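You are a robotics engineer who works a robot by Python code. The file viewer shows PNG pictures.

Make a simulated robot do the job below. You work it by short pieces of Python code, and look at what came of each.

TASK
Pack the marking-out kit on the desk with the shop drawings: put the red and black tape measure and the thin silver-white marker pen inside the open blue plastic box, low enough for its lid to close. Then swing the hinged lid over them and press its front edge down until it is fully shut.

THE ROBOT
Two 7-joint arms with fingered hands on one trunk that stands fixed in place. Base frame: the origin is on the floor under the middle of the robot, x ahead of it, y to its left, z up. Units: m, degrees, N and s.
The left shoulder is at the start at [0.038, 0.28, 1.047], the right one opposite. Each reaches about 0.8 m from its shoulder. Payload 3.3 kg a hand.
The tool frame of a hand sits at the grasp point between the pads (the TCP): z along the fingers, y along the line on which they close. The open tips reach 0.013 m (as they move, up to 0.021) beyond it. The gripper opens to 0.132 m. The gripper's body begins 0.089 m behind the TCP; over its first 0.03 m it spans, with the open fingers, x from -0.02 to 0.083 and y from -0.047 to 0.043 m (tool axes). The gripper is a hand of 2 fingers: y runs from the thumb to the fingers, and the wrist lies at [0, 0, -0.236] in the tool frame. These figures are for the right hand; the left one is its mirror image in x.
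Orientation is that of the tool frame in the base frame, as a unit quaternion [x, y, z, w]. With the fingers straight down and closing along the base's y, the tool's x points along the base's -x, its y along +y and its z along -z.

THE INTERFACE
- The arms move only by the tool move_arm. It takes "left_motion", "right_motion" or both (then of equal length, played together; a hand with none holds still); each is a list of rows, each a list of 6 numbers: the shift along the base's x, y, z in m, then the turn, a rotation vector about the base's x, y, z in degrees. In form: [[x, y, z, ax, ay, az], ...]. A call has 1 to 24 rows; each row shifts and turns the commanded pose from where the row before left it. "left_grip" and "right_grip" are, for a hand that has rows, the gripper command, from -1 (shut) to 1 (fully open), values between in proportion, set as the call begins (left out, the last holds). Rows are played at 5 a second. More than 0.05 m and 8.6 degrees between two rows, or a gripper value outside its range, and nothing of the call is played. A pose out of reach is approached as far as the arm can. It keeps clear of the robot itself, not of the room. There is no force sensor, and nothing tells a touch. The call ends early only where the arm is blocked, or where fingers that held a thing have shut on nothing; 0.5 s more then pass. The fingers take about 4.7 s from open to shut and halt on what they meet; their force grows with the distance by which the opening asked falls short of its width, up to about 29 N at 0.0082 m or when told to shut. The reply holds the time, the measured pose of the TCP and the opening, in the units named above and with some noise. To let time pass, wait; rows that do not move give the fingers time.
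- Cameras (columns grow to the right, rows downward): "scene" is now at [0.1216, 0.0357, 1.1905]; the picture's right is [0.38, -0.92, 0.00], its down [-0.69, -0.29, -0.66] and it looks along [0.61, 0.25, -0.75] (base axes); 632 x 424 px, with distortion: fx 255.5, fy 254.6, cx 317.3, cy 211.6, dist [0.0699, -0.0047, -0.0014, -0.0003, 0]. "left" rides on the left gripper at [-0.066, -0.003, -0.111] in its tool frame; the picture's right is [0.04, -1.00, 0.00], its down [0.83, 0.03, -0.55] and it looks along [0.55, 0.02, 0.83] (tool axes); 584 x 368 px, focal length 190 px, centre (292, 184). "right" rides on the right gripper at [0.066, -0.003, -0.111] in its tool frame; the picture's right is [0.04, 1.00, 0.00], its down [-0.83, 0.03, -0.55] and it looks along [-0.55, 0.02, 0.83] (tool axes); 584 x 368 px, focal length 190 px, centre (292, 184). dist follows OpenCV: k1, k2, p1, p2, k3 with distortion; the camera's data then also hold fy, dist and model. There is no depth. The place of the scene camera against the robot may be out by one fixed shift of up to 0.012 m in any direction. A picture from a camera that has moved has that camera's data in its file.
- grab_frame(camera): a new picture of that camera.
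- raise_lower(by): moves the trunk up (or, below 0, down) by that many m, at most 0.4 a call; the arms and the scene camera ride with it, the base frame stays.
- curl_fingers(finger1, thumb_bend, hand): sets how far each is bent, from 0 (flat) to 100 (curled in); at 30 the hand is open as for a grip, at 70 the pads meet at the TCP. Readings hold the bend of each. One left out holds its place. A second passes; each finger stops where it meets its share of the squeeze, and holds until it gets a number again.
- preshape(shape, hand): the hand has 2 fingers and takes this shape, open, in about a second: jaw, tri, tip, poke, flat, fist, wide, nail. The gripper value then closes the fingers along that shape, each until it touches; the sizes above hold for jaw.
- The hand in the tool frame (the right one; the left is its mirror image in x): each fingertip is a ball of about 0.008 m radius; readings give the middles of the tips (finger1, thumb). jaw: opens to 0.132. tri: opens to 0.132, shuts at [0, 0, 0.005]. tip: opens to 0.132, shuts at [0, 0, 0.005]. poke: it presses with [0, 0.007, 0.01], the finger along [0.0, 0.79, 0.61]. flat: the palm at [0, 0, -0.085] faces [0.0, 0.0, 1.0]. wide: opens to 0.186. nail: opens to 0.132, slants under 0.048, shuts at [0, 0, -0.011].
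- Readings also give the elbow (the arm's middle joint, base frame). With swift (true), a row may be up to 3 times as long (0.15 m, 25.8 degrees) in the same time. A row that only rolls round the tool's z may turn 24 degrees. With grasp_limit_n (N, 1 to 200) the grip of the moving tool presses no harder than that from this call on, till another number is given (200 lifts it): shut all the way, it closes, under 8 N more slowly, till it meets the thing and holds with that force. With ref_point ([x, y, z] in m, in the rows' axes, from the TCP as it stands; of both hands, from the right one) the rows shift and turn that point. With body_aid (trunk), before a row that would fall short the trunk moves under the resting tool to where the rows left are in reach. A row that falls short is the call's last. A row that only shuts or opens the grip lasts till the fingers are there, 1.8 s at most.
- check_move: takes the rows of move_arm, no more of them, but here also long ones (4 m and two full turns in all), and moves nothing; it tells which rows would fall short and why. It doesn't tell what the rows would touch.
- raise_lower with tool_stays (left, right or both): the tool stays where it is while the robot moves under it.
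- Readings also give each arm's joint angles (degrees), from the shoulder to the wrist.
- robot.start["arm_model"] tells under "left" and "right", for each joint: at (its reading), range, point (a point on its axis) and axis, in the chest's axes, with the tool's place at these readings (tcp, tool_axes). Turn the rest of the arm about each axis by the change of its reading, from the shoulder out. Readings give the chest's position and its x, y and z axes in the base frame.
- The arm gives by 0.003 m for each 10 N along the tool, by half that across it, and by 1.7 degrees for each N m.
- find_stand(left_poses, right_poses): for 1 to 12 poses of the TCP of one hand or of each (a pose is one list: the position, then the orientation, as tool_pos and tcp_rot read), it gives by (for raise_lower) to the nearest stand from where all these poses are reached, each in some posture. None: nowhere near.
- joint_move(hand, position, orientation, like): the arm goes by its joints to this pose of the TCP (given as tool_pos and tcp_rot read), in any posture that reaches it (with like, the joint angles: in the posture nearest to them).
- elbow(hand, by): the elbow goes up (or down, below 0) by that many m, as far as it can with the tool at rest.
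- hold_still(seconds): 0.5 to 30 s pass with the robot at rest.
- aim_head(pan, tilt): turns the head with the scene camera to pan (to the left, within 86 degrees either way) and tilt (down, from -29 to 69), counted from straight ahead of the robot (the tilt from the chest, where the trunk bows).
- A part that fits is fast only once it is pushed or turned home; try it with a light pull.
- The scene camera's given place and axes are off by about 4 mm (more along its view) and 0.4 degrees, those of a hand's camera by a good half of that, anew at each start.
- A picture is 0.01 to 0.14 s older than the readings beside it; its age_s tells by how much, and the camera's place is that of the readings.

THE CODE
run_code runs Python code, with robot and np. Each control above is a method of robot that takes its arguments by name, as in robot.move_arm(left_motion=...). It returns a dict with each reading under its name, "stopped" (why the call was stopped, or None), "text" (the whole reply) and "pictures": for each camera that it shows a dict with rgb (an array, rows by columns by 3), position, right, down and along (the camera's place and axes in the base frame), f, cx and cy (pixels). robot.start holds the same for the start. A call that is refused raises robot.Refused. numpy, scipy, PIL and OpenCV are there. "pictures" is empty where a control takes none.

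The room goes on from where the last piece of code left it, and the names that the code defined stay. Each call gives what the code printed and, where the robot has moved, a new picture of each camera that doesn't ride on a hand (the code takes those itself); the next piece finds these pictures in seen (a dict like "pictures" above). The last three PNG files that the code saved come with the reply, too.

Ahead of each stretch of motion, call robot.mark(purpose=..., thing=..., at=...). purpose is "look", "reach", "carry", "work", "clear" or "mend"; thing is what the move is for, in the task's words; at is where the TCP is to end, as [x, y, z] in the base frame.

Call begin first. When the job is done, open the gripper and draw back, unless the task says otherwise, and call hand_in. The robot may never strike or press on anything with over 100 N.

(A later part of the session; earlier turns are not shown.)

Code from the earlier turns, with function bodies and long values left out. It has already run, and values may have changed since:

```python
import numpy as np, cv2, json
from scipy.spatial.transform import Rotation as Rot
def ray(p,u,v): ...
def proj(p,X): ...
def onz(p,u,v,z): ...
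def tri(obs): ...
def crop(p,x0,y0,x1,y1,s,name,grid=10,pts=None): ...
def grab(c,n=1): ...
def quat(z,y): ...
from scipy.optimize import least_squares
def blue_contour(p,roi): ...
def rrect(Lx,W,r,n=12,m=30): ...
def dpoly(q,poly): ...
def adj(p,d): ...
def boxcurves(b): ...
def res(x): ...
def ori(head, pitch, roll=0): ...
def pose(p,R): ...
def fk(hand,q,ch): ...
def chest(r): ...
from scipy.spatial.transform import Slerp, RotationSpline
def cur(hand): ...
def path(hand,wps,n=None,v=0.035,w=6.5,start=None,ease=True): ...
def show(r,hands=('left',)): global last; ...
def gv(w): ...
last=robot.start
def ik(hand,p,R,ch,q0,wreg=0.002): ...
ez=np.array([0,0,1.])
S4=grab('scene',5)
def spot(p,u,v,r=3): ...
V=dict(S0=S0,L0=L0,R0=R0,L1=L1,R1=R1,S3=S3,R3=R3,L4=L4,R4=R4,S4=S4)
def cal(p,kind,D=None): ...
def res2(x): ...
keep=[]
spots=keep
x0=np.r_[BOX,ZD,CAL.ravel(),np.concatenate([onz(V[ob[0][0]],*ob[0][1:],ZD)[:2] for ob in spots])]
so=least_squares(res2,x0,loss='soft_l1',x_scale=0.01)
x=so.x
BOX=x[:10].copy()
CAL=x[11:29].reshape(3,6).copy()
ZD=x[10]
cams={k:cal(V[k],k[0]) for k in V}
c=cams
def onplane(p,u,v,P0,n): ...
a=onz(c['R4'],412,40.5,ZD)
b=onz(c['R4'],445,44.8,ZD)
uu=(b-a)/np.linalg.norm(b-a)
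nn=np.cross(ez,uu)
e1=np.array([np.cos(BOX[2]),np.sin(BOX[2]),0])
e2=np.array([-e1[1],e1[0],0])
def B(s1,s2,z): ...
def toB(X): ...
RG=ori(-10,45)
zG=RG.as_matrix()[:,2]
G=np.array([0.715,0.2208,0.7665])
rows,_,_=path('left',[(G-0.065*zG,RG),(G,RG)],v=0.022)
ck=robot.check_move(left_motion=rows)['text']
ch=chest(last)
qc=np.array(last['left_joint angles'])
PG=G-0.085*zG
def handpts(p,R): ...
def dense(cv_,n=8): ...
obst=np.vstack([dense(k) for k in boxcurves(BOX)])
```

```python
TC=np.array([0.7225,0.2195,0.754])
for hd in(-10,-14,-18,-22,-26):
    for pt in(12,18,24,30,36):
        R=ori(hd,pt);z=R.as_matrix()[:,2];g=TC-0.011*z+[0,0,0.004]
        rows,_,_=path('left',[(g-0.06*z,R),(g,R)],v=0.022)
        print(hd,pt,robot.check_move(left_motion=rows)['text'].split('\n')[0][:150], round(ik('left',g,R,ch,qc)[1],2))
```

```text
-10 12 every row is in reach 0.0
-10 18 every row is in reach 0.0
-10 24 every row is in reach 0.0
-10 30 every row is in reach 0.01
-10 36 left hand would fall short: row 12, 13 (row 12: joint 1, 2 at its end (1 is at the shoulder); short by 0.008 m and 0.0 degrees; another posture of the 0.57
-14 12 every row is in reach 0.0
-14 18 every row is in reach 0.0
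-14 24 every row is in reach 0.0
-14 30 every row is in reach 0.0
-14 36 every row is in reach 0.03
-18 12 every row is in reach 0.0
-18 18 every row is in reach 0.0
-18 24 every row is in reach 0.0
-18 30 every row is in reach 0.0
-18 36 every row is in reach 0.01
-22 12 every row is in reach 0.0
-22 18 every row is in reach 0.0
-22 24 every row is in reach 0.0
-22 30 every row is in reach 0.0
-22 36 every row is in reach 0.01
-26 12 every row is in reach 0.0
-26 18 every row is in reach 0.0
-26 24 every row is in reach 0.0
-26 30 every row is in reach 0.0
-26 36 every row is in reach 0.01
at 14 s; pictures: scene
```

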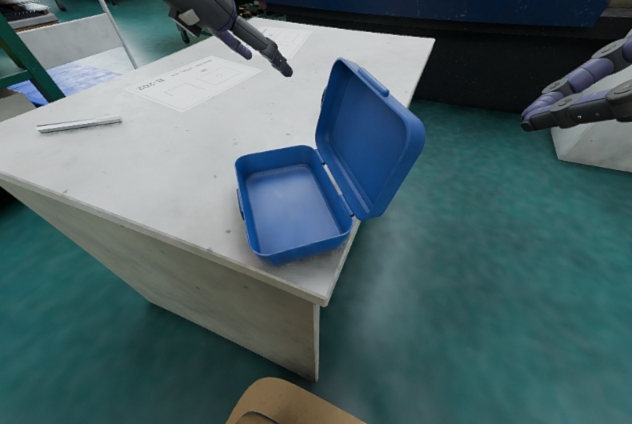

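```python
RG=ori(-12,26);zG=RG.as_matrix()[:,2];G=TC-0.009*zG+[0,0,0.003]
rows,P_,Q=path('left',[(G-0.06*zG,RG),(G,RG)],v=0.022)
hp=np.vstack([handpts(p,R.as_matrix()) for p,R in zip(P_,Q)]);clr=np.linalg.norm(hp[:,None]-obst,axis=2).min();print(G,'clear',clr)
def longrows(hand,wps,start=None):
    p,R=start or cur(hand);o=[]
    for p2,R2 in wps:o.append(np.r_[np.array(p2)-p,np.degrees((R2*R.inv()).as_rotvec())].tolist());p,R=np.array(p2),R2
    return o
RP=ori(-108,35,-85)
ck=robot.check_move(left_motion=longrows('left',[(G-0.06*zG,RG),(G,RG),(G+[-0.01,0.01,0.04],RG),([0.56,0.29,0.84],ori(-50,35,-35)),(B(0.0,0.01,0.815),RP),(B(-0.05,-0.02,0.757),RP)]))['text'];print(ck)
if ck.startswith('every row') and clr>0.02:
    robot.mark(purpose='reach',thing='red and black tape measure',at=G.tolist())
    show(robot.move_arm(left_motion=rows))
    L5=grab('left',3);R5=grab('right',3)
    crop(L5,0,0,584,368,2,'a.png',grid=20);crop(R5,360,0,500,70,8,'b.png')
```

```text
[0.7146 0.2212 0.7609] clear 0.020718346486709244
every row is in reach
left fingertips at the last pose, as now bent (base frame): [[0.396, 0.155, 0.715], [0.372, 0.107, 0.793]]
t 17.6 stopped None
left [0.7156, 0.2234, 0.7602] [0.091, 0.843, -0.058, 0.527] w 0.0778 [46.0, 47.0] [[0.0006, 0.047, 0.0054], [0.0, -0.0485, 0.0037]] q [-56.2, 146.2, 58.8, 88.2, -22.1, -24.8, -143.2] elbow [0.3095, 0.421, 0.9632]
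chest [0.0511, 0.0002, 0.8867] [0.9745, -0.0001, -0.2242]
at 18 s; pictures: scene, a.png, b.png
```

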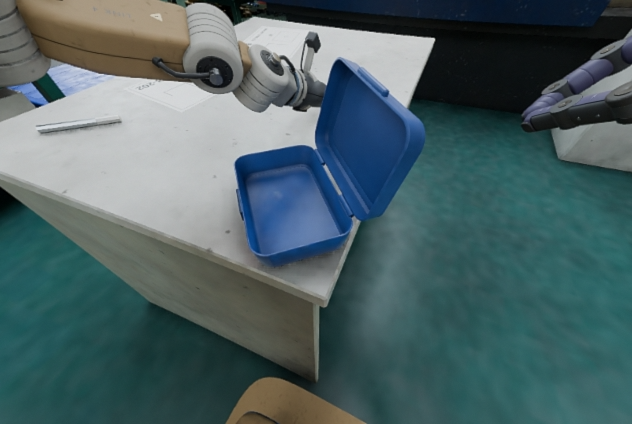

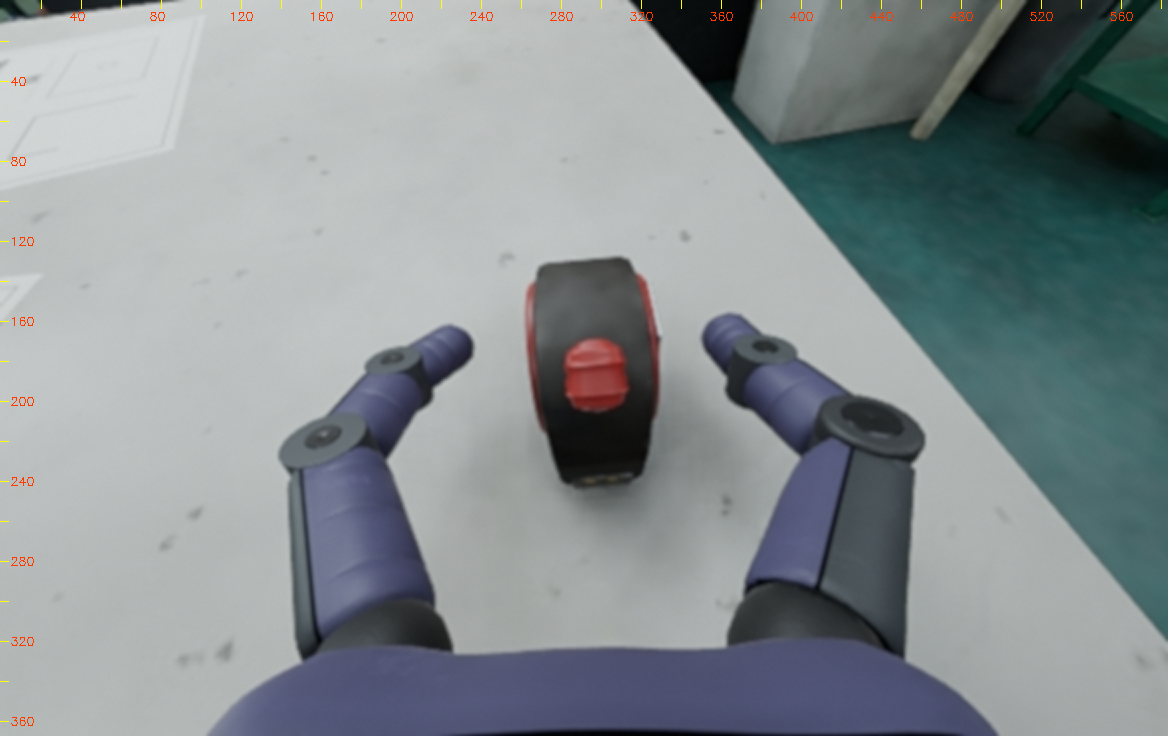

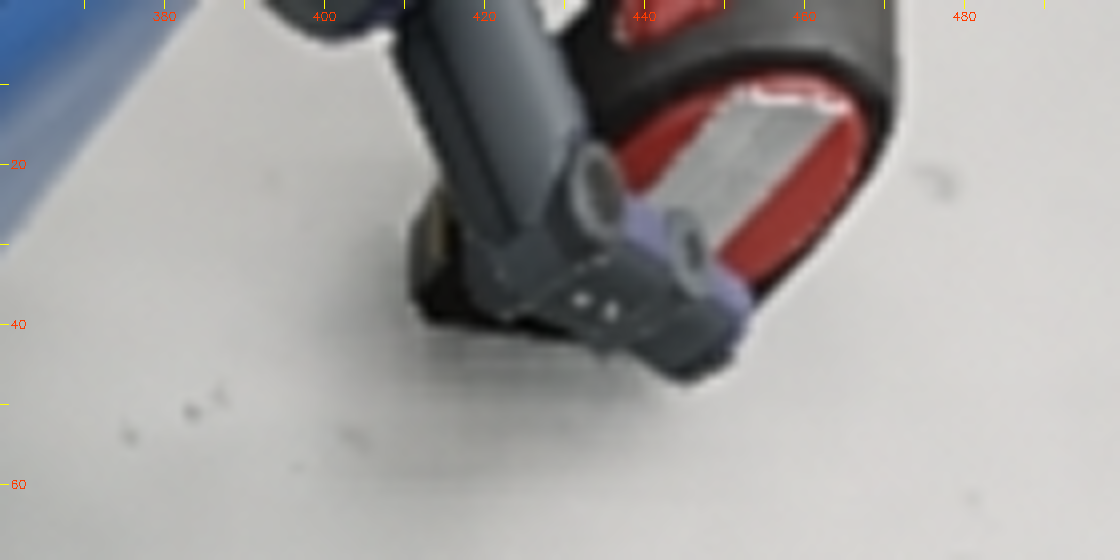

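```python
robot.mark(purpose='reach',thing='red and black tape measure',at=G.tolist())
show(robot.move_arm(left_motion=[[0,-0.0015,0,0,0,0]]+[[0]*6]*7,left_grip=-1,grasp_limit_n=20))
L6=grab('left',3);R6=grab('right',3)
crop(L6,0,0,584,368,2,'a.png',grid=20);crop(R6,360,0,500,70,8,'b.png')
```

```text
t 19.7 stopped None
left [0.7154, 0.2231, 0.7602] [0.091, 0.843, -0.058, 0.527] w 0.0293 [61.0, 61.0] [[-0.0002, 0.0216, 0.0049], [0.0, -0.0244, 0.0049]] q [-56.2, 146.2, 58.8, 88.2, -22.1, -24.8, -143.1] elbow [0.3095, 0.421, 0.9632]
chest [0.0511, 0.0001, 0.8867] [0.9745, -0.0001, -0.2242]
at 20 s; pictures: scene, a.png, b.png
```

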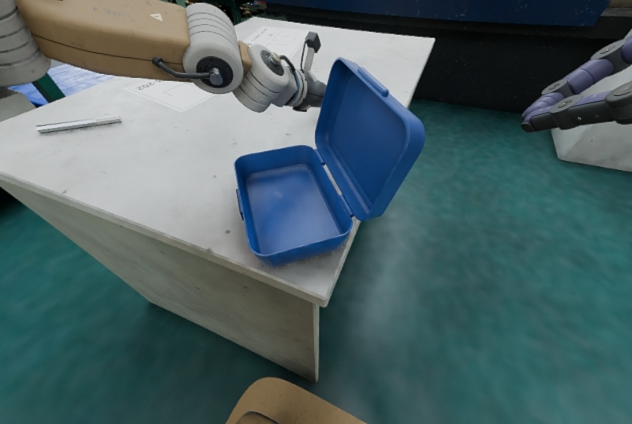

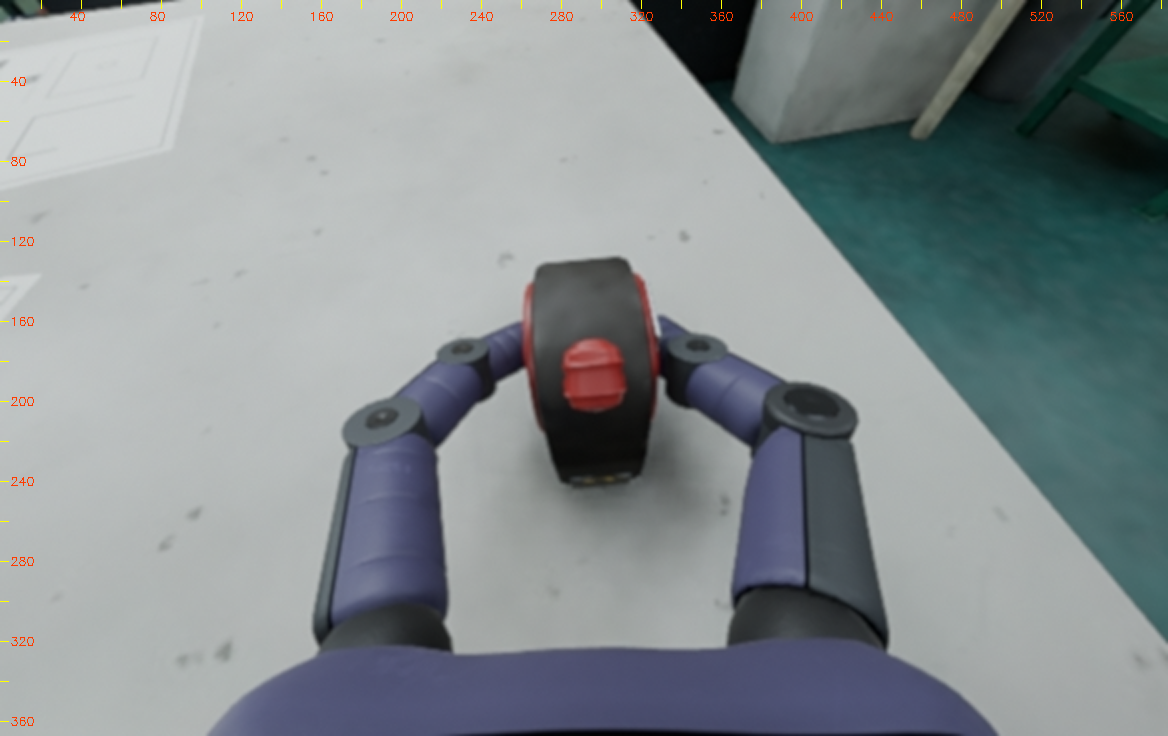

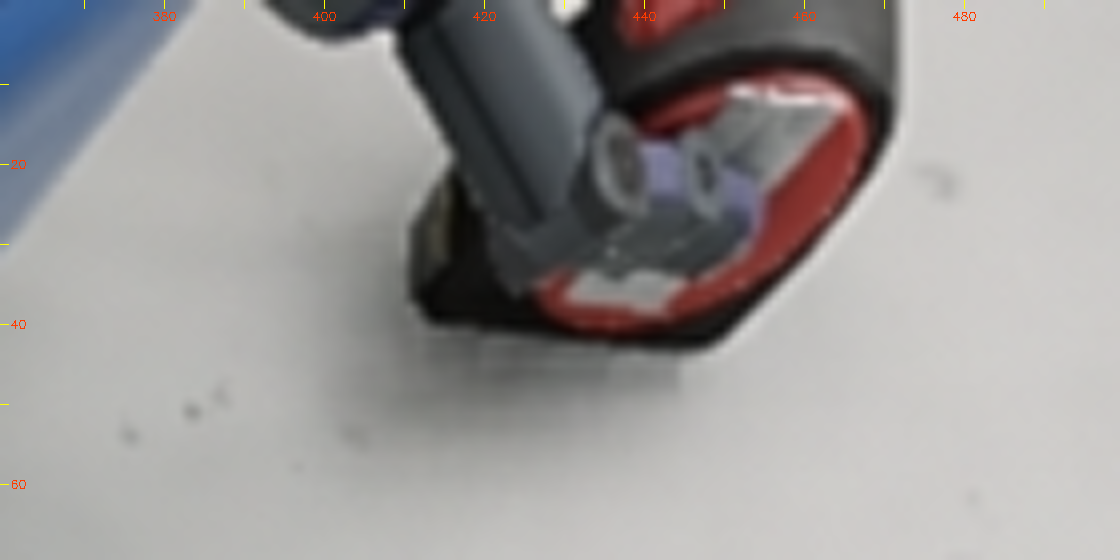

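```python
pg,Rg=cur('left')
prof=[(0,0),(0.03,0),(0.063,0),(0.066,0.008),(0.068,0.027),(0.066,0.045),(0.055,0.06),(0.035,0.068),(0.01,0.066),(0,0.035),(-0.004,0.005)]
ut=np.array([np.cos(np.radians(-10)),np.sin(np.radians(-10)),0]);nt=np.cross(ez,ut);a0=np.array([0.6858,0.2126,ZD])+nt*0.014
tapeT=Rg.inv().apply(np.array([a0+u*ut+w*ez+s*0.015*nt for u,w in prof for s in(-1,1)])-pg)
def handloc(w):
    k=0.047+0.24*w
    loc=[[a,s*b,c_] for s in(-1,1) for a in(-.012,.012) for b,c_ in[(w/2+.016,.008),((w/2+.016+k)/2+.002,-.02),(k,-.045),((k+.047)/2,-.07)]]
    loc+=[[a,b,c_] for a in(.022,-.022) for b in(-.047,0,.047) for c_ in(-.089,-.11,-.138)]+[[-.083,b,c_] for b in(-.025,0,.025) for c_ in(-.095,-.13)]
    loc+=[[.045*np.cos(t),.045*np.sin(t),c_] for t in np.arange(0,6.28,.785) for c_ in(-.17,-.2,-.236)]
    return np.array(loc)
obst=np.vstack([dense(k,30) for k in boxcurves(BOX)])
def clear(P_,Q,loc,ob=None):
    ob=obst if ob is None else ob
    return np.array([np.linalg.norm((p+R.apply(loc))[:,None]-ob,axis=2).min() for p,R in zip(P_,Q)])
RP=ori(-108,33,-85)
tp=RP.apply(tapeT);print('tape rel',toB(tp+B(0,0,0)).min(0),toB(tp+B(0,0,0)).max(0),toB(tp[tp[:,2].argmin()]+B(0,0,0)))
PF=B(-0.050,-0.014,ZD+0.003-tp[:,2].min());print('final',PF,'hand clear',clear([PF],[RP],handloc(.03)),clear([PF],[RP],handloc(.06)),(PF+RP.apply(handloc(.03)))[:,2].min(),(PF+RP.apply(handloc(.06)))[:,2].min())
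PH=B(-0.032,-0.002,0.79)
wps=[(pg+[-0.015,0.006,0.03],Rg),([0.60,0.285,0.83],ori(-35,33,-20)),([0.48,0.275,0.83],ori(-80,34,-60)),(B(0.0,0.018,0.812),ori(-104,33,-82)),(PH,RP)]
rows,P_,Q=path('left',wps,n=24)
print(np.abs(rows).max(0),np.linalg.norm(np.array(rows)[:,3:],axis=1).max())
print(clear(P_,Q,handloc(.03)).round(3));print(clear(P_,Q,tapeT).round(3))
print(robot.check_move(left_motion=rows)['text'])
```

```text
tape rel [-0.0539 -0.0365 -0.0411] [0.0329 0.0487 0.0296] [-0.038   0.0005 -0.0411]
final [0.3798 0.1373 0.7633] hand clear [0.0184] [0.0184] 0.7321879525239542 0.7196557649254619
[0.0221 0.0195 0.0129 2.7534 4.0068 2.848 ] 5.23120175766525
[0.033 0.035 0.033 0.038 0.049 0.06  0.065 0.073 0.077 0.075 0.072 0.073 0.075 0.074 0.062 0.051 0.041 0.036 0.037 0.035 0.032 0.03  0.027 0.027
 0.031]
[0.141 0.135 0.129 0.12  0.109 0.1   0.092 0.089 0.08  0.07  0.062 0.054 0.044 0.038 0.027 0.02  0.027 0.04  0.038 0.036 0.036 0.037 0.034 0.03
 0.023]
every row is in reach
left fingertips at the last pose, as now bent (base frame): [[0.391, 0.163, 0.769], [0.379, 0.14, 0.807]]
at 20 s; pictures: scene
```

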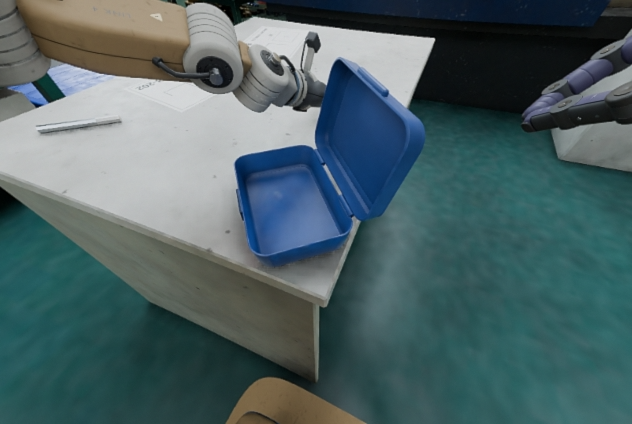

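```python
PF=B(-0.040,-0.015,ZD+0.003-tp[:,2].min());print('final',PF,'hand clear',clear([PF],[RP],handloc(.03)),clear([PF],[RP],handloc(.055)))
PH=B(-0.027,-0.006,0.79)
wps=[(pg+[-0.015,0.006,0.03],Rg),([0.60,0.285,0.835],ori(-35,33,-20)),([0.48,0.275,0.84],ori(-80,34,-60)),(B(0.0,0.018,0.817),ori(-104,33,-82)),(PH,RP)]
rows,P_,Q=path('left',wps,n=24)
ck=robot.check_move(left_motion=rows)['text'];print(ck)
if ck.startswith('every row'):
    robot.mark(purpose='carry',thing='red and black tape measure',at=PF.tolist())
    show(robot.move_arm(left_motion=rows))
    L7=grab('left',3);S7=grab('scene',4)
    p,R=cur('left')
    crop(L7,0,0,584,368,2,'a.png',grid=20);crop(S7,200,60,440,280,4,'b.png',pts=proj(cal(S7,'S'),p+R.apply(tapeT)))
```

```text
final [0.388  0.1431 0.7633] hand clear [0.0193] [0.0193]
every row is in reach
left fingertips at the last pose, as now bent (base frame): [[0.397, 0.163, 0.769], [0.386, 0.141, 0.807]]
t 25.0 stopped None
left [0.3925, 0.1571, 0.7902] [0.173, 0.862, -0.474, -0.054] w 0.028 [63.0, 61.0] [[0.0003, 0.0208, 0.0051], [-0.0001, -0.021, 0.0036]] q [-49.7, 126.8, 68.6, 101.8, -37.2, 59.5, -122.4] elbow [0.2448, 0.4982, 0.9657]
chest [0.0501, 0.0011, 0.8857] [0.9744, -0.0001, -0.2247]
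at 25 s; pictures: scene, a.png, b.png
```

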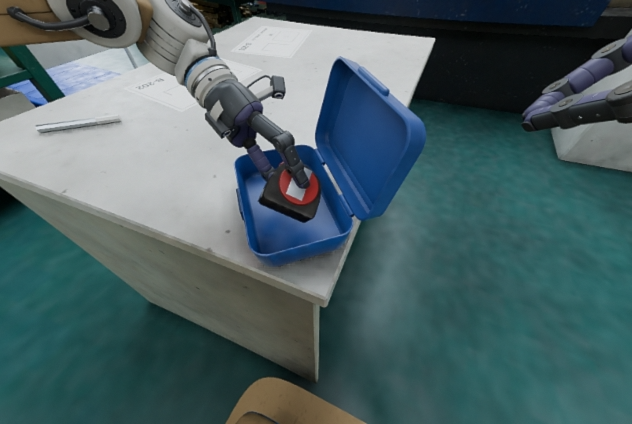

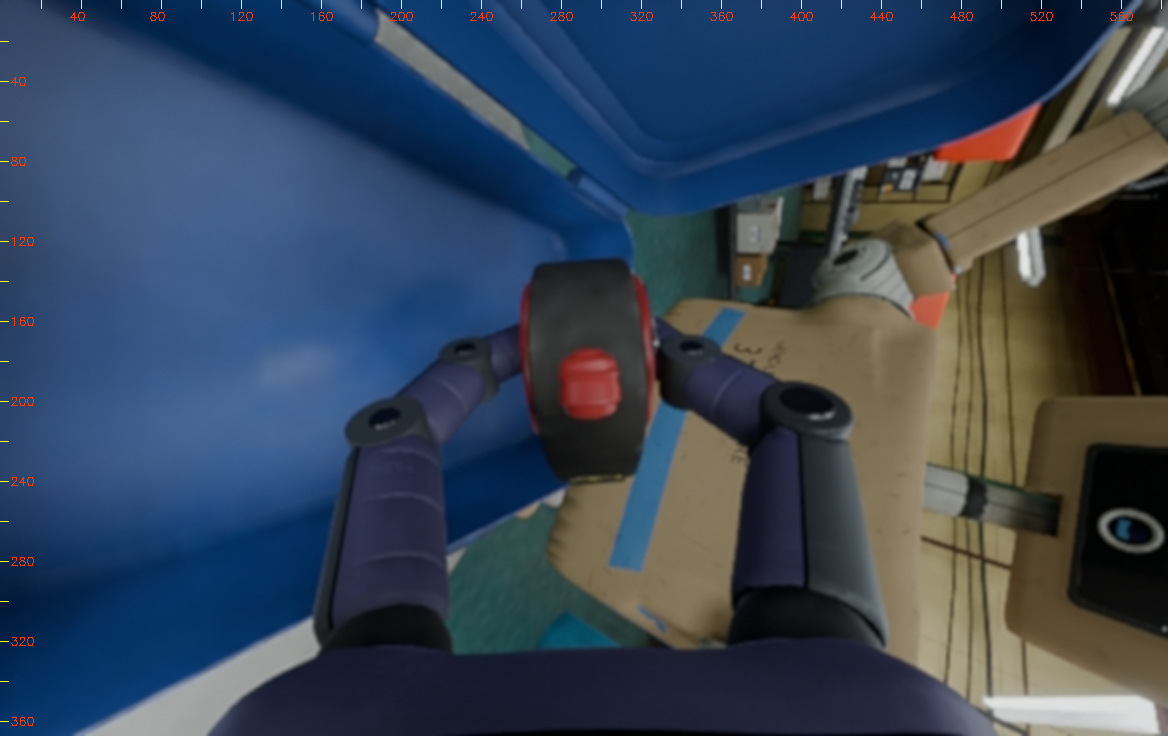

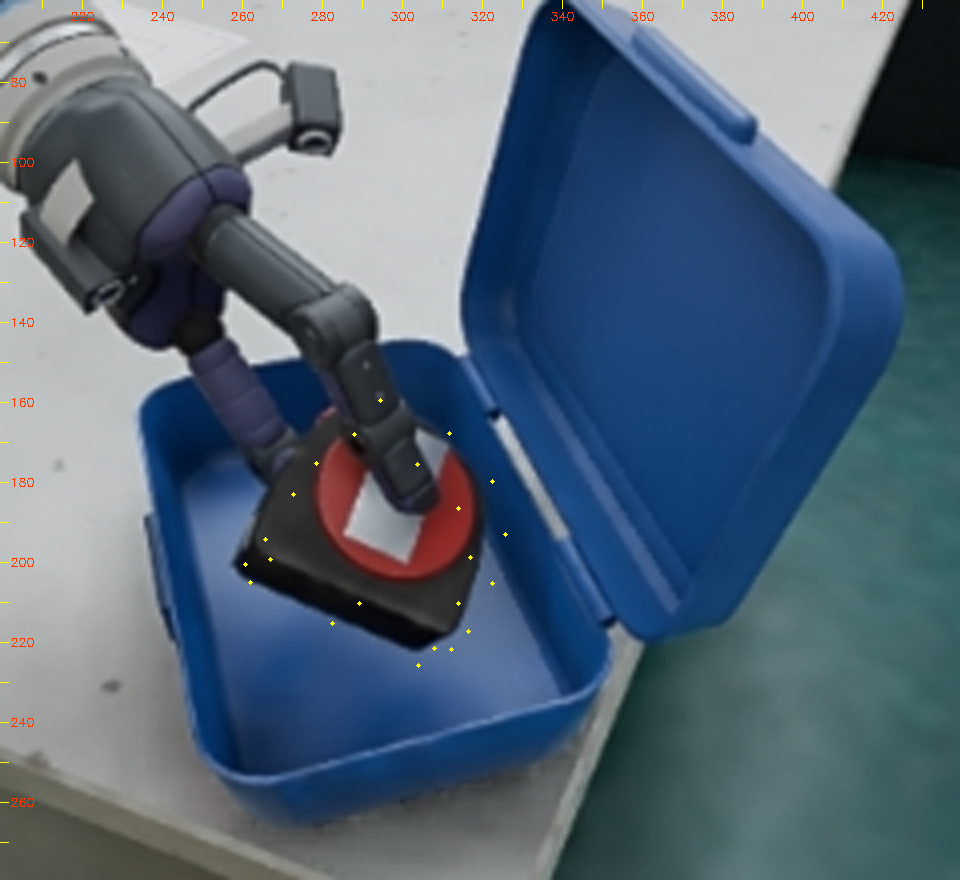

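```python
RP2=ori(-108,46,-85);tp=toB(RP2.apply(tapeT)+B(0,0,0));print(tp.min(0),tp.max(0),tp[tp[:,2].argmin()])
PF=B(-0.093-tp[:,0].min(),-0.016,ZD+0.002-tp[:,2].min());print(PF,toB(PF))
rows,P_,Q=path('left',[(PF,RP2)],n=6)
print(clear(P_,Q,handloc(.03)).round(3),clear(P_,Q,tapeT).round(3))
robot.mark(purpose='carry',thing='red and black tape measure',at=PF.tolist())
show(robot.move_arm(left_motion=rows))
L8=grab('left',3);S8=grab('scene',4)
p,R=cur('left')
crop(L8,0,0,584,368,2,'a.png',grid=20);crop(S8,200,60,440,280,4,'b.png',pts=proj(cal(S8,'S'),np.vstack([p+R.apply(np.array(last['left_fingertips'])),boxcurves(BOX)[0]])))
```

```text
[-0.0496 -0.0368 -0.0473] [0.0312 0.0496 0.0315] [-0.0294  0.0057 -0.0473]
[0.3861 0.1401 0.7685] [-0.0434 -0.016   0.7685]
[0.035 0.035 0.036 0.037 0.039 0.04  0.038] [0.027 0.024 0.02  0.018 0.019 0.019 0.018]
t 26.5 stopped None
left [0.387, 0.1405, 0.7703] [0.188, 0.908, -0.373, -0.042] w 0.028 [63.0, 61.0] [[0.0003, 0.0208, 0.0051], [-0.0001, -0.0218, 0.003]] q [-45.5, 133.4, 69.1, 106.2, -44.7, 50.3, -121.0] elbow [0.2547, 0.4729, 0.9893]
chest [0.0497, -0.0002, 0.8881] [0.9747, 0.0, -0.2236]
at 27 s; pictures: scene, a.png, b.png
```

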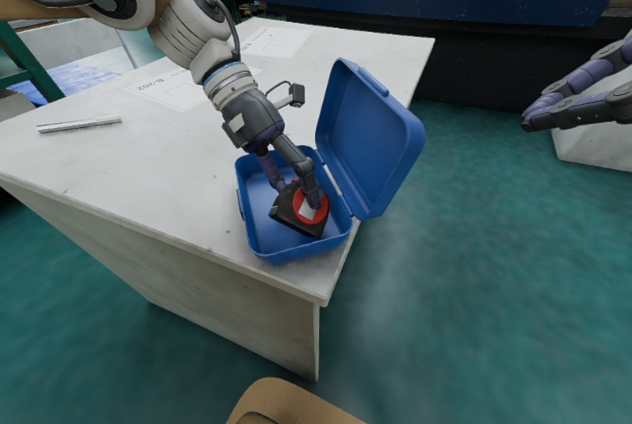

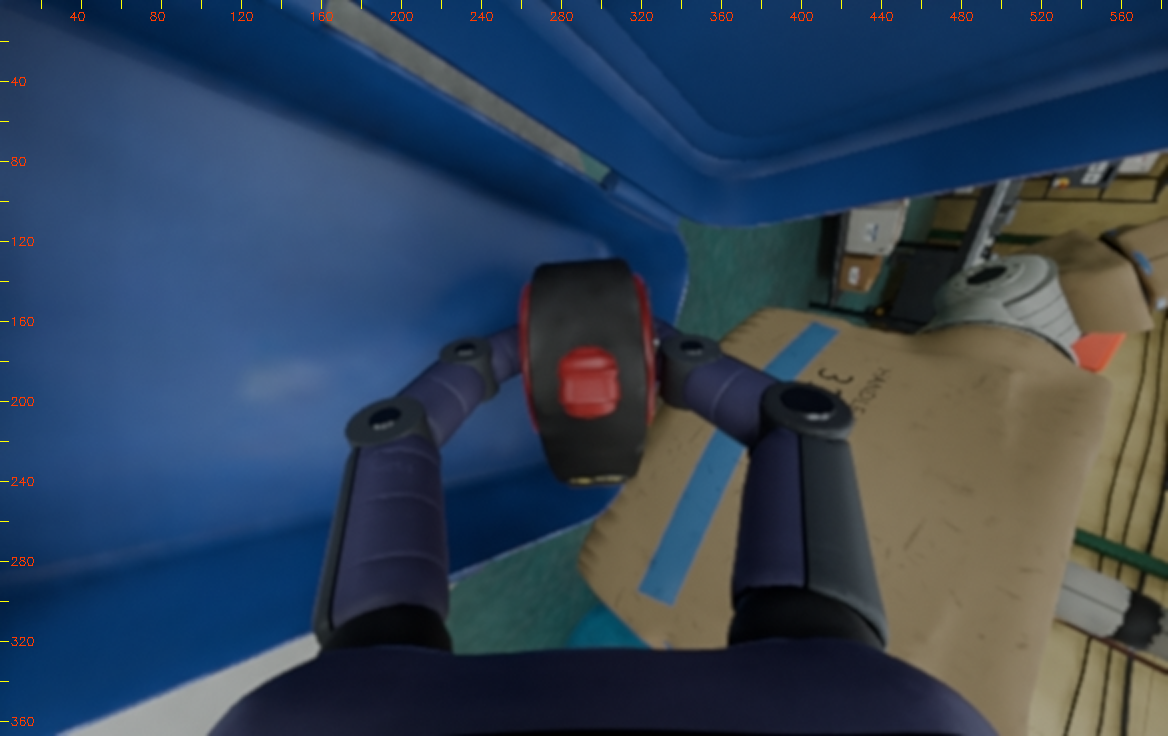

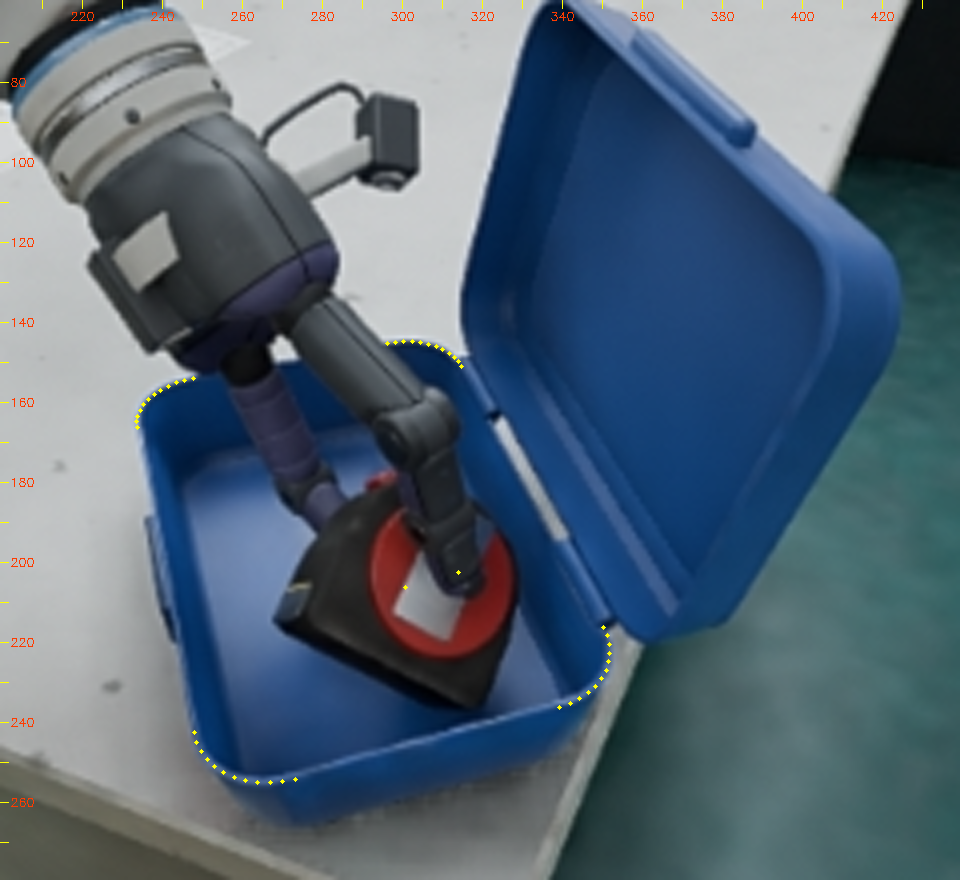

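```python
p,R=cur('left');bk=np.array([np.cos(np.radians(72)),np.sin(np.radians(72)),0])
p1=p+[0,0,-0.0015];end=p1+bk*0.085+ez*0.04
rows,P_,Q=path('left',[(p1+bk*0.042+ez*0.008,R),(end,R)],start=(p1,R),n=12)
print(clear(P_,Q,handloc(.046)).round(3))
robot.mark(purpose='clear',thing='red and black tape measure',at=end.tolist())
show(robot.move_arm(left_motion=[[0,0,-0.0015,0,0,0]]+[[0]*6]*3+rows,left_grip=gv(0.046)))
L9=grab('left',3);S9=grab('scene',4)
crop(L9,0,0,584,368,2,'a.png',grid=20);crop(S9,200,60,440,280,4,'b.png',pts=proj(cal(S9,'S'),boxcurves(BOX)[0]))
crop(S4,25,100,135,150,10,'c.png',grid=5)
```

```text
[0.039 0.038 0.036 0.032 0.027 0.023 0.02  0.019 0.021 0.02  0.022 0.025 0.026]
t 30.2 stopped None
left [0.4129, 0.2215, 0.8071] [0.187, 0.907, -0.374, -0.044] w 0.0461 [56.0, 56.0] [[0.0006, 0.031, 0.0052], [-0.0003, -0.0305, 0.0049]] q [-35.1, 133.9, 56.8, 90.4, -56.6, 67.0, -141.3] elbow [0.2372, 0.4751, 1.0211]
chest [0.0497, 0.0001, 0.8884] [0.9747, -0.0001, -0.2235]
at 30 s; pictures: scene, a.png, b.png, c.png
```

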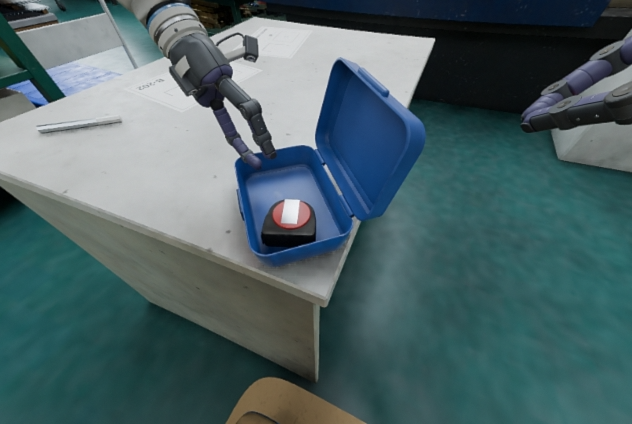

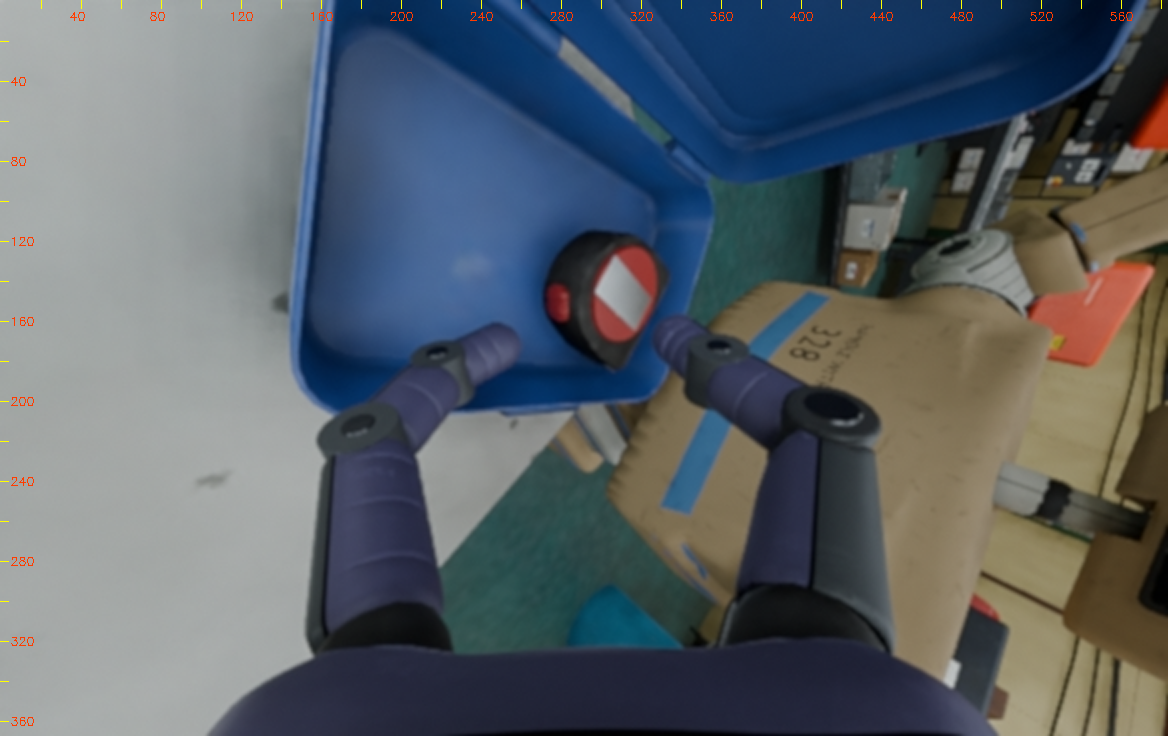

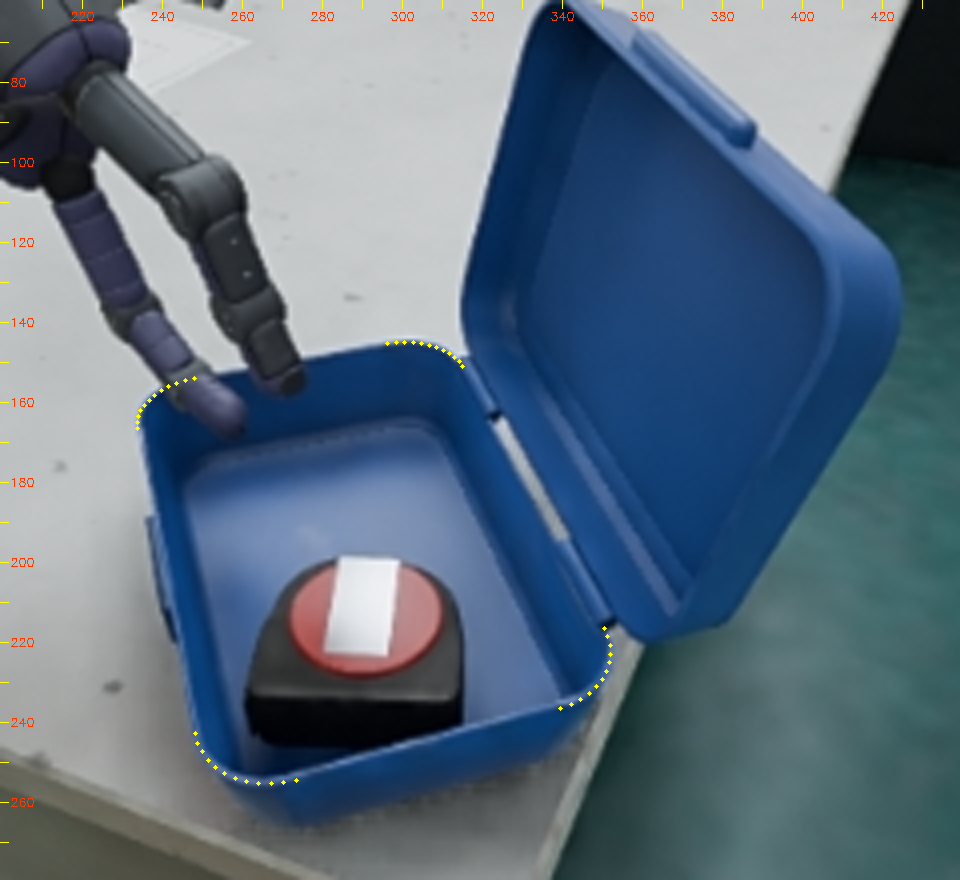

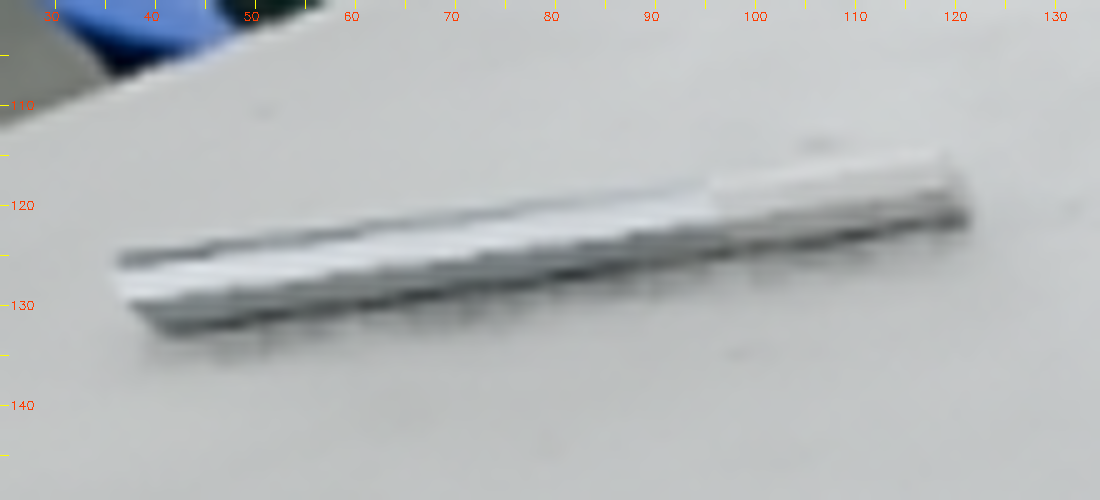

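```python
s9=cal(S9,'S');l9=cal(L9,'L');c=cams
X,e=tri([(s9,290,211),(l9,312,146.5)]);print('clip centre',toB(X),e)
for u,v in[(261,233),(314,234),(315,212),(290,198),(270,207)]:print(toB(onz(s9,u,v,ZD+.033)))
print('button',toB(onz(l9,276,150,ZD+.02)))
print('floor',[toB(onz(s9,u,v,ZD+.003)).round(3) for u,v in[(247,181),(275,171),(303,167),(322,200),(252,215)]])
print('pen A',tri([(c['S4'],39,129),(c['L0'],20,14),(c['R0'],541.5,153),(c['S3'],110.5,179)]))
print('pen B',tri([(c['S4'],120,118),(c['L4'],67.5,344),(c['R0'],485,182.5),(c['S3'],168.5,167)]))
for k,u,v in[('S4',39,129),('L0',20,14),('R0',541.5,153),('S4',120,118),('L4',67.5,344),('R0',485,182.5)]:print(k,onz(c[k],u,v,ZD+.007))
```

```text
clip centre [-0.0411  0.0053  0.759 ] [0.0012, 0.0012]
[-0.0612  0.0517  0.7522]
[-0.0847 -0.0147  0.7522]
[-0.048  -0.0279  0.7522]
[-0.0097 -0.0009  0.7522]
[-0.0186  0.0311  0.7522]
button [-0.0092  0.017   0.7392]
floor [array([0.083, 0.056, 0.722]), array([0.095, 0.003, 0.722]), array([ 0.091, -0.049,  0.722]), array([-0.001, -0.055,  0.722]), array([0.002, 0.06 , 0.722])]
pen A (array([0.3979, 0.7205, 0.7293]), [0.0014, 0.0008, 0.0016, 0.0016])
pen B (array([0.4968, 0.6322, 0.726 ]), [0.0007, 0.0007, 0.0008, 0.0012])
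S4 [0.4003 0.7249 0.7262]
L0 [0.3987 0.7228 0.7262]
R0 [0.3976 0.7257 0.7262]
S4 [0.4965 0.6305 0.7262]
L4 [0.4968 0.6308 0.7262]
R0 [0.4959 0.632  0.7262]
at 30 s; pictures: none, as the robot has not moved
```

```python
PC=np.array([0.4476,0.6772,ZD+.007]);ph=-43.4
def leanR(h,lean): return Rot.from_rotvec(np.radians(lean)*np.array([np.cos(np.radians(h)),np.sin(np.radians(h)),0]))*ori(h,90)
p,R=cur('left')
for lean in(7,8,9,10,11,12):
    RN=leanR(ph,lean);zN=RN.as_matrix()[:,2];Rm=Slerp([0,1],Rot.concatenate([R,RN]))(0.4)
    w=[([0.42,0.39,0.84],Rm),(PC-0.06*zN,RN),(PC+0.008*zN,RN),(PC-0.06*zN,RN),(B(0.035,0.03,0.82),leanR(-97,8)),(B(0.035,-0.003,0.725),leanR(-97,8))]
    print(lean,robot.check_move(left_motion=longrows('left',w))['text'])
```

```text
7 left hand would fall short: row 1, 2, 3, 4, 5, 6 (row 1: joint 2 at its end (1 is at the shoulder); short by 0.073 m and 9.0 degrees; another posture of the arm reaches the last pose; with body_aid the robot looks for a place from which the rows are in reach)
left fingertips at the last pose, as now bent (base frame): [[0.468, 0.196, 0.725], [0.407, 0.204, 0.716]]
8 left hand would fall short: row 1, 2, 3, 4, 5, 6 (row 1: joint 2 at its end (1 is at the shoulder); short by 0.073 m and 10.0 degrees; another posture of the arm reaches the last pose; with body_aid the robot looks for a place from which the rows are in reach)
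left fingertips at the last pose, as now bent (base frame): [[0.468, 0.196, 0.725], [0.407, 0.204, 0.716]]
9 left hand would fall short: row 1, 2, 3, 4, 5, 6 (row 1: joint 2 at its end (1 is at the shoulder); short by 0.073 m and 10.0 degrees; another posture of the arm reaches the last pose; with body_aid the robot looks for a place from which the rows are in reach)
left fingertips at the last pose, as now bent (base frame): [[0.468, 0.196, 0.725], [0.407, 0.204, 0.716]]
10 left hand would fall short: row 1, 2, 3, 4, 5, 6 (row 1: joint 2 at its end (1 is at the shoulder); short by 0.072 m and 10.0 degrees; another posture of the arm reaches the last pose; with body_aid the robot looks for a place from which the rows are in reach)
left fingertips at the last pose, as now bent (base frame): [[0.468, 0.196, 0.725], [0.407, 0.204, 0.716]]
11 left hand would fall short: row 1, 2, 3, 4, 5, 6 (row 1: joint 2, 7 at its end (1 is at the shoulder); short by 0.071 m and 10.0 degrees; another posture of the arm reaches the last pose; with body_aid the robot looks for a place from which the rows are in reach)
left fingertips at the last pose, as now bent (base frame): [[0.468, 0.196, 0.725], [0.407, 0.204, 0.716]]
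12 left hand would fall short: row 1, 2, 3, 4, 5, 6 (row 1: joint 2, 7 at its end (1 is at the shoulder); short by 0.071 m and 10.0 degrees; another posture of the arm reaches the last pose; with body_aid the robot looks for a place from which the rows are in reach)
left fingertips at the last pose, as now bent (base frame): [[0.468, 0.196, 0.725], [0.407, 0.204, 0.716]]
at 30 s; pictures: scene
```

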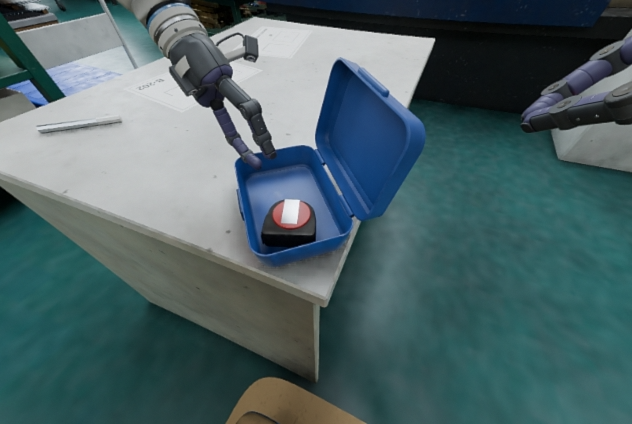

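```python
ch=chest(last);qc=np.array(last['left_joint angles'])
ph=136.6
for lean in(8,9,10,11,12,14):
    RN=leanR(ph,-lean);zN=RN.as_matrix()[:,2];Rm=Rot.from_rotvec([-12,0,0],degrees=True)*ori(45,88)
    w=[([0.41,0.39,0.83],Rm),(PC-0.05*zN+[-.005,-.005,0],RN),(PC+0.008*zN,RN),(PC-0.05*zN+[-.005,-.005,0],RN),(B(0.035,0.03,0.81),leanR(83,-8)),(B(0.035,-0.003,0.725),leanR(83,-8))]
    print(lean,robot.check_move(left_motion=longrows('left',w))['text'])
    q=qc
    for pp,RR in w:
        q,e=ik('left',np.array(pp),RR,ch,q);print('   ',q.round(),round(e,2))
```

```text
8 left hand would fall short: row 5, 6 (row 5: joint 2, 5 at its end (1 is at the shoulder); short by 0.037 m and 4.0 degrees; another posture of the arm reaches the last pose; with body_aid the robot looks for a place from which the rows are in reach)
left fingertips at the last pose, as now bent (base frame): [[0.407, 0.204, 0.716], [0.468, 0.196, 0.724]]
    [ -13.  140.   36.   86.  -84.   53. -106.] 0.0
    [-38. 142.  -6.  34. -63.  68. -52.] 0.01
    [-45. 138.   3.  33. -59.  61. -48.] 0.0
    [-38. 142.  -6.  34. -62.  68. -51.] 0.0
    [-29. 147.  76. 109. -84.  34. -22.] 0.85
    [-49. 147.  84. 112. -84.  17. -18.] 1.39
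9 left hand would fall short: row 5, 6 (row 5: joint 2, 5 at its end (1 is at the shoulder); short by 0.037 m and 4.0 degrees; another posture of the arm reaches the last pose; with body_aid the robot looks for a place from which the rows are in reach)
left fingertips at the last pose, as now bent (base frame): [[0.407, 0.204, 0.716], [0.468, 0.196, 0.724]]
    [ -13.  140.   36.   86.  -84.   53. -106.] 0.0
    [-37. 142.  -2.  34. -67.  64. -55.] 0.01
    [-44. 137.   7.  34. -62.  57. -51.] 0.0
    [-36. 141.  -2.  35. -67.  64. -54.] 0.0
    [-29. 147.  76. 109. -84.  34. -22.] 0.85
    [-49. 147.  84. 112. -84.  17. -18.] 1.39
10 left hand would fall short: row 5, 6 (row 5: joint 2, 5 at its end (1 is at the shoulder); short by 0.037 m and 4.0 degrees; another posture of the arm reaches the last pose; with body_aid the robot looks for a place from which the rows are in reach)
left fingertips at the last pose, as now bent (base frame): [[0.407, 0.204, 0.716], [0.468, 0.196, 0.724]]
    [ -13.  140.   36.   86.  -84.   53. -106.] 0.0
    [-36. 140.   3.  35. -72.  58. -57.] 0.01
    [-43. 136.  11.  35. -66.  52. -53.] 0.0
    [-35. 140.   3.  36. -71.  58. -57.] 0.0
    [-29. 147.  76. 109. -84.  34. -22.] 0.85
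    [-49. 147.  84. 112. -84.  17. -18.] 1.39
11 left hand would fall short: row 5, 6 (row 5: joint 2, 5 at its end (1 is at the shoulder); short by 0.037 m and 4.0 degrees; another posture of the arm reaches the last pose; with body_aid the robot looks for a place from which the rows are in reach)
left fingertips at the last pose, as now bent (base frame): [[0.407, 0.204, 0.716], [0.468, 0.196, 0.724]]
    [ -13.  140.   36.   86.  -84.   53. -106.] 0.0
    [-35. 139.   9.  36. -76.  52. -60.] 0.0
    [-42. 135.  16.  36. -69.  47. -55.] 0.0
    [-34. 139.   9.  36. -75.  52. -59.] 0.0
    [-29. 147.  76. 109. -84.  34. -22.] 0.85
    [-49. 147.  84. 112. -84.  17. -18.] 1.39
12 left hand would fall short: row 5, 6 (row 5: joint 2, 5 at its end (1 is at the shoulder); short by 0.037 m and 4.0 degrees; another posture of the arm reaches the last pose; with body_aid the robot looks for a place from which the rows are in reach)
left fingertips at the last pose, as now bent (base frame): [[0.407, 0.204, 0.716], [0.468, 0.196, 0.724]]
    [ -13.  140.   36.   86.  -84.   53. -106.] 0.0
    [-33. 136.  15.  38. -79.  44. -61.] 0.0
    [-41. 133.  20.  37. -71.  41. -56.] 0.0
    [-33. 137.  15.  38. -79.  44. -61.] 0.0
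    [-29. 147.  76. 109. -84.  34. -22.] 0.85
    [-49. 147.  84. 112. -84.  17. -18.] 1.39
14 left hand would fall short: row 5, 6 (row 5: joint 2, 5 at its end (1 is at the shoulder); short by 0.035 m and 4.0 degrees; another posture of the arm reaches the last pose; with body_aid the robot looks for a place from which the rows are in reach)
left fingertips at the last pose, as now bent (base frame): [[0.407, 0.204, 0.716], [0.468, 0.196, 0.724]]
    [ -13.  140.   36.   86.  -84.   53. -106.] 0.0
    [-28. 132.  23.  45. -81.  32. -58.] 0.0
    [-37. 129.  26.  44. -73.  32. -55.] 0.0
    [-28. 132.  23.  45. -81.  32. -58.] 0.0
    [-29. 147.  76. 109. -84.  34. -22.] 0.85
    [-49. 147.  84. 112. -84.  17. -18.] 1.39
at 30 s; pictures: scene
```

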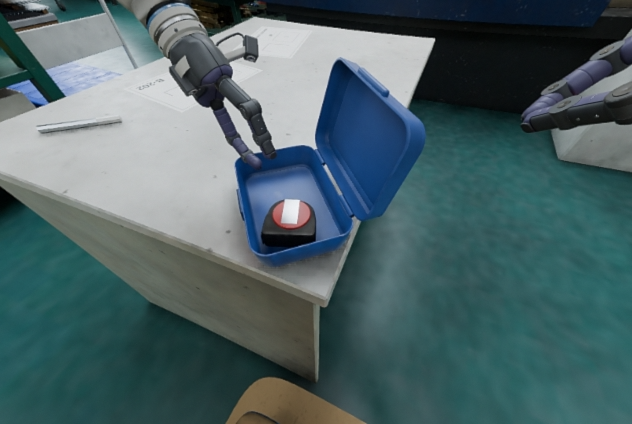

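```python
RN=leanR(ph,-9);zN=RN.as_matrix()[:,2]
for l2 in(14,18,22,26):
    w=[([0.41,0.39,0.83],Rm),(PC-0.05*zN+[-.003,-.003,0],RN),(PC+0.008*zN,RN),(PC-0.05*zN+[-.003,-.003,0],RN),(B(0.035,0.03,0.80),leanR(83,-l2)),(B(0.035,-0.003,0.725),leanR(83,-l2))]
    print(l2,robot.check_move(left_motion=longrows('left',w))['text'])
    q=qc
    for pp,RR in w:q,e=ik('left',np.array(pp),RR,ch,q)
    print('   ',q.round(),round(e,2))
```

```text
14 left hand would fall short: row 6 (row 6: joint 2, 5 at its end (1 is at the shoulder); short by 0.062 m and 0.0 degrees; another posture of the arm reaches the last pose; with body_aid the robot looks for a place from which the rows are in reach)
left fingertips at the last pose, as now bent (base frame): [[0.408, 0.204, 0.713], [0.468, 0.196, 0.728]]
    [-49. 147.  85. 117. -84.  12. -12.] 0.62
18 left hand would fall short: row 6 (row 6: joint 2, 5 at its end (1 is at the shoulder); short by 0.021 m and 0.0 degrees; another posture of the arm reaches the last pose; with body_aid the robot looks for a place from which the rows are in reach)
left fingertips at the last pose, as now bent (base frame): [[0.409, 0.204, 0.711], [0.468, 0.196, 0.73]]
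    [-49. 147.  86. 121. -84.   9.  -8.] 0.22
22 every row is in reach
left fingertips at the last pose, as now bent (base frame): [[0.41, 0.203, 0.709], [0.467, 0.196, 0.732]]
    [-45. 147.  81. 126. -80.   5.  -4.] 0.01
26 every row is in reach
left fingertips at the last pose, as now bent (base frame): [[0.411, 0.203, 0.707], [0.467, 0.197, 0.734]]
    [-41. 147.  76. 131. -75.   1.   1.] 0.01
at 30 s; pictures: scene
```

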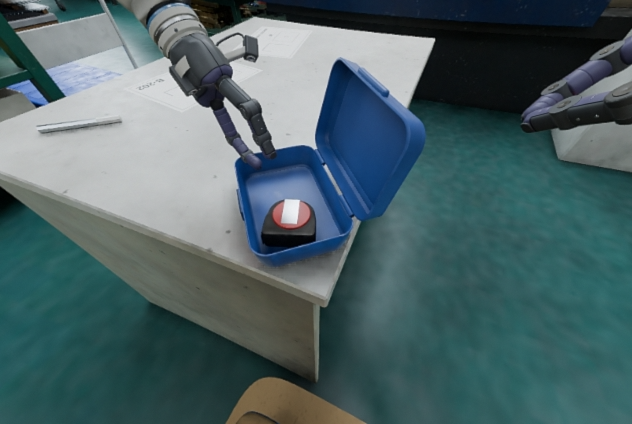

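```python
def leanR(h,lean,pitch=90): return Rot.from_rotvec(np.radians(lean)*np.array([np.cos(np.radians(h)),np.sin(np.radians(h)),0]))*ori(h,pitch)
for pt in(97,100,104,108):
  for l1,l2 in((9,6),(9,10),(10,14)):
    RN=leanR(ph,-l1,pt);zN=RN.as_matrix()[:,2]
    w=[([0.41,0.39,0.83],Rm),(PC-0.05*zN+[-.003,-.003,0],RN),(PC+0.008*zN,RN),(PC-0.05*zN+[-.003,-.003,0],RN),(B(0.035,0.03,0.80),leanR(83,-l2,pt)),(B(0.035,-0.003,0.722),leanR(83,-l2,pt))]
    q=qc
    for pp,RR in w:q,e=ik('left',np.array(pp),RR,ch,q)
    print(pt,l1,l2,robot.check_move(left_motion=longrows('left',w))['text'].split('\n')[0][:130],q.round(),round(e,2))
```

```text
97 9 6 left hand would fall short: row 6 (row 6: joint 2, 5 at its end (1 is at the shoulder); short by 0.011 m and 0.0 degrees; another  [-48. 147.  79. 106. -79.  23. -22.] 0.01
97 9 10 every row is in reach [-37. 147.  65. 113. -64.  22. -16.] 0.0
97 10 14 every row is in reach [-32. 147.  58. 119. -57.  19. -12.] 0.0
100 9 6 every row is in reach [-37. 147.  63. 109. -63.  28. -20.] 0.0
100 9 10 every row is in reach [-31. 147.  55. 114. -54.  25. -15.] 0.0
100 10 14 every row is in reach [-27. 147.  50. 119. -48.  20. -13.] 0.0
104 9 6 every row is in reach [-31. 147.  51. 110. -49.  32. -18.] 0.0
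104 9 10 every row is in reach [-26. 147.  45. 115. -42.  27. -15.] 0.0
104 10 14 every row is in reach [-25. 145.  44. 119. -41.  21. -14.] 0.0
108 9 6 every row is in reach [-28. 146.  43. 110. -40.  34. -18.] 0.0
108 9 10 every row is in reach [-26. 145.  42. 115. -37.  28. -17.] 0.0
108 10 14 every row is in reach [-25. 142.  43. 119. -38.  22. -17.] 0.0
at 30 s; pictures: scene
```

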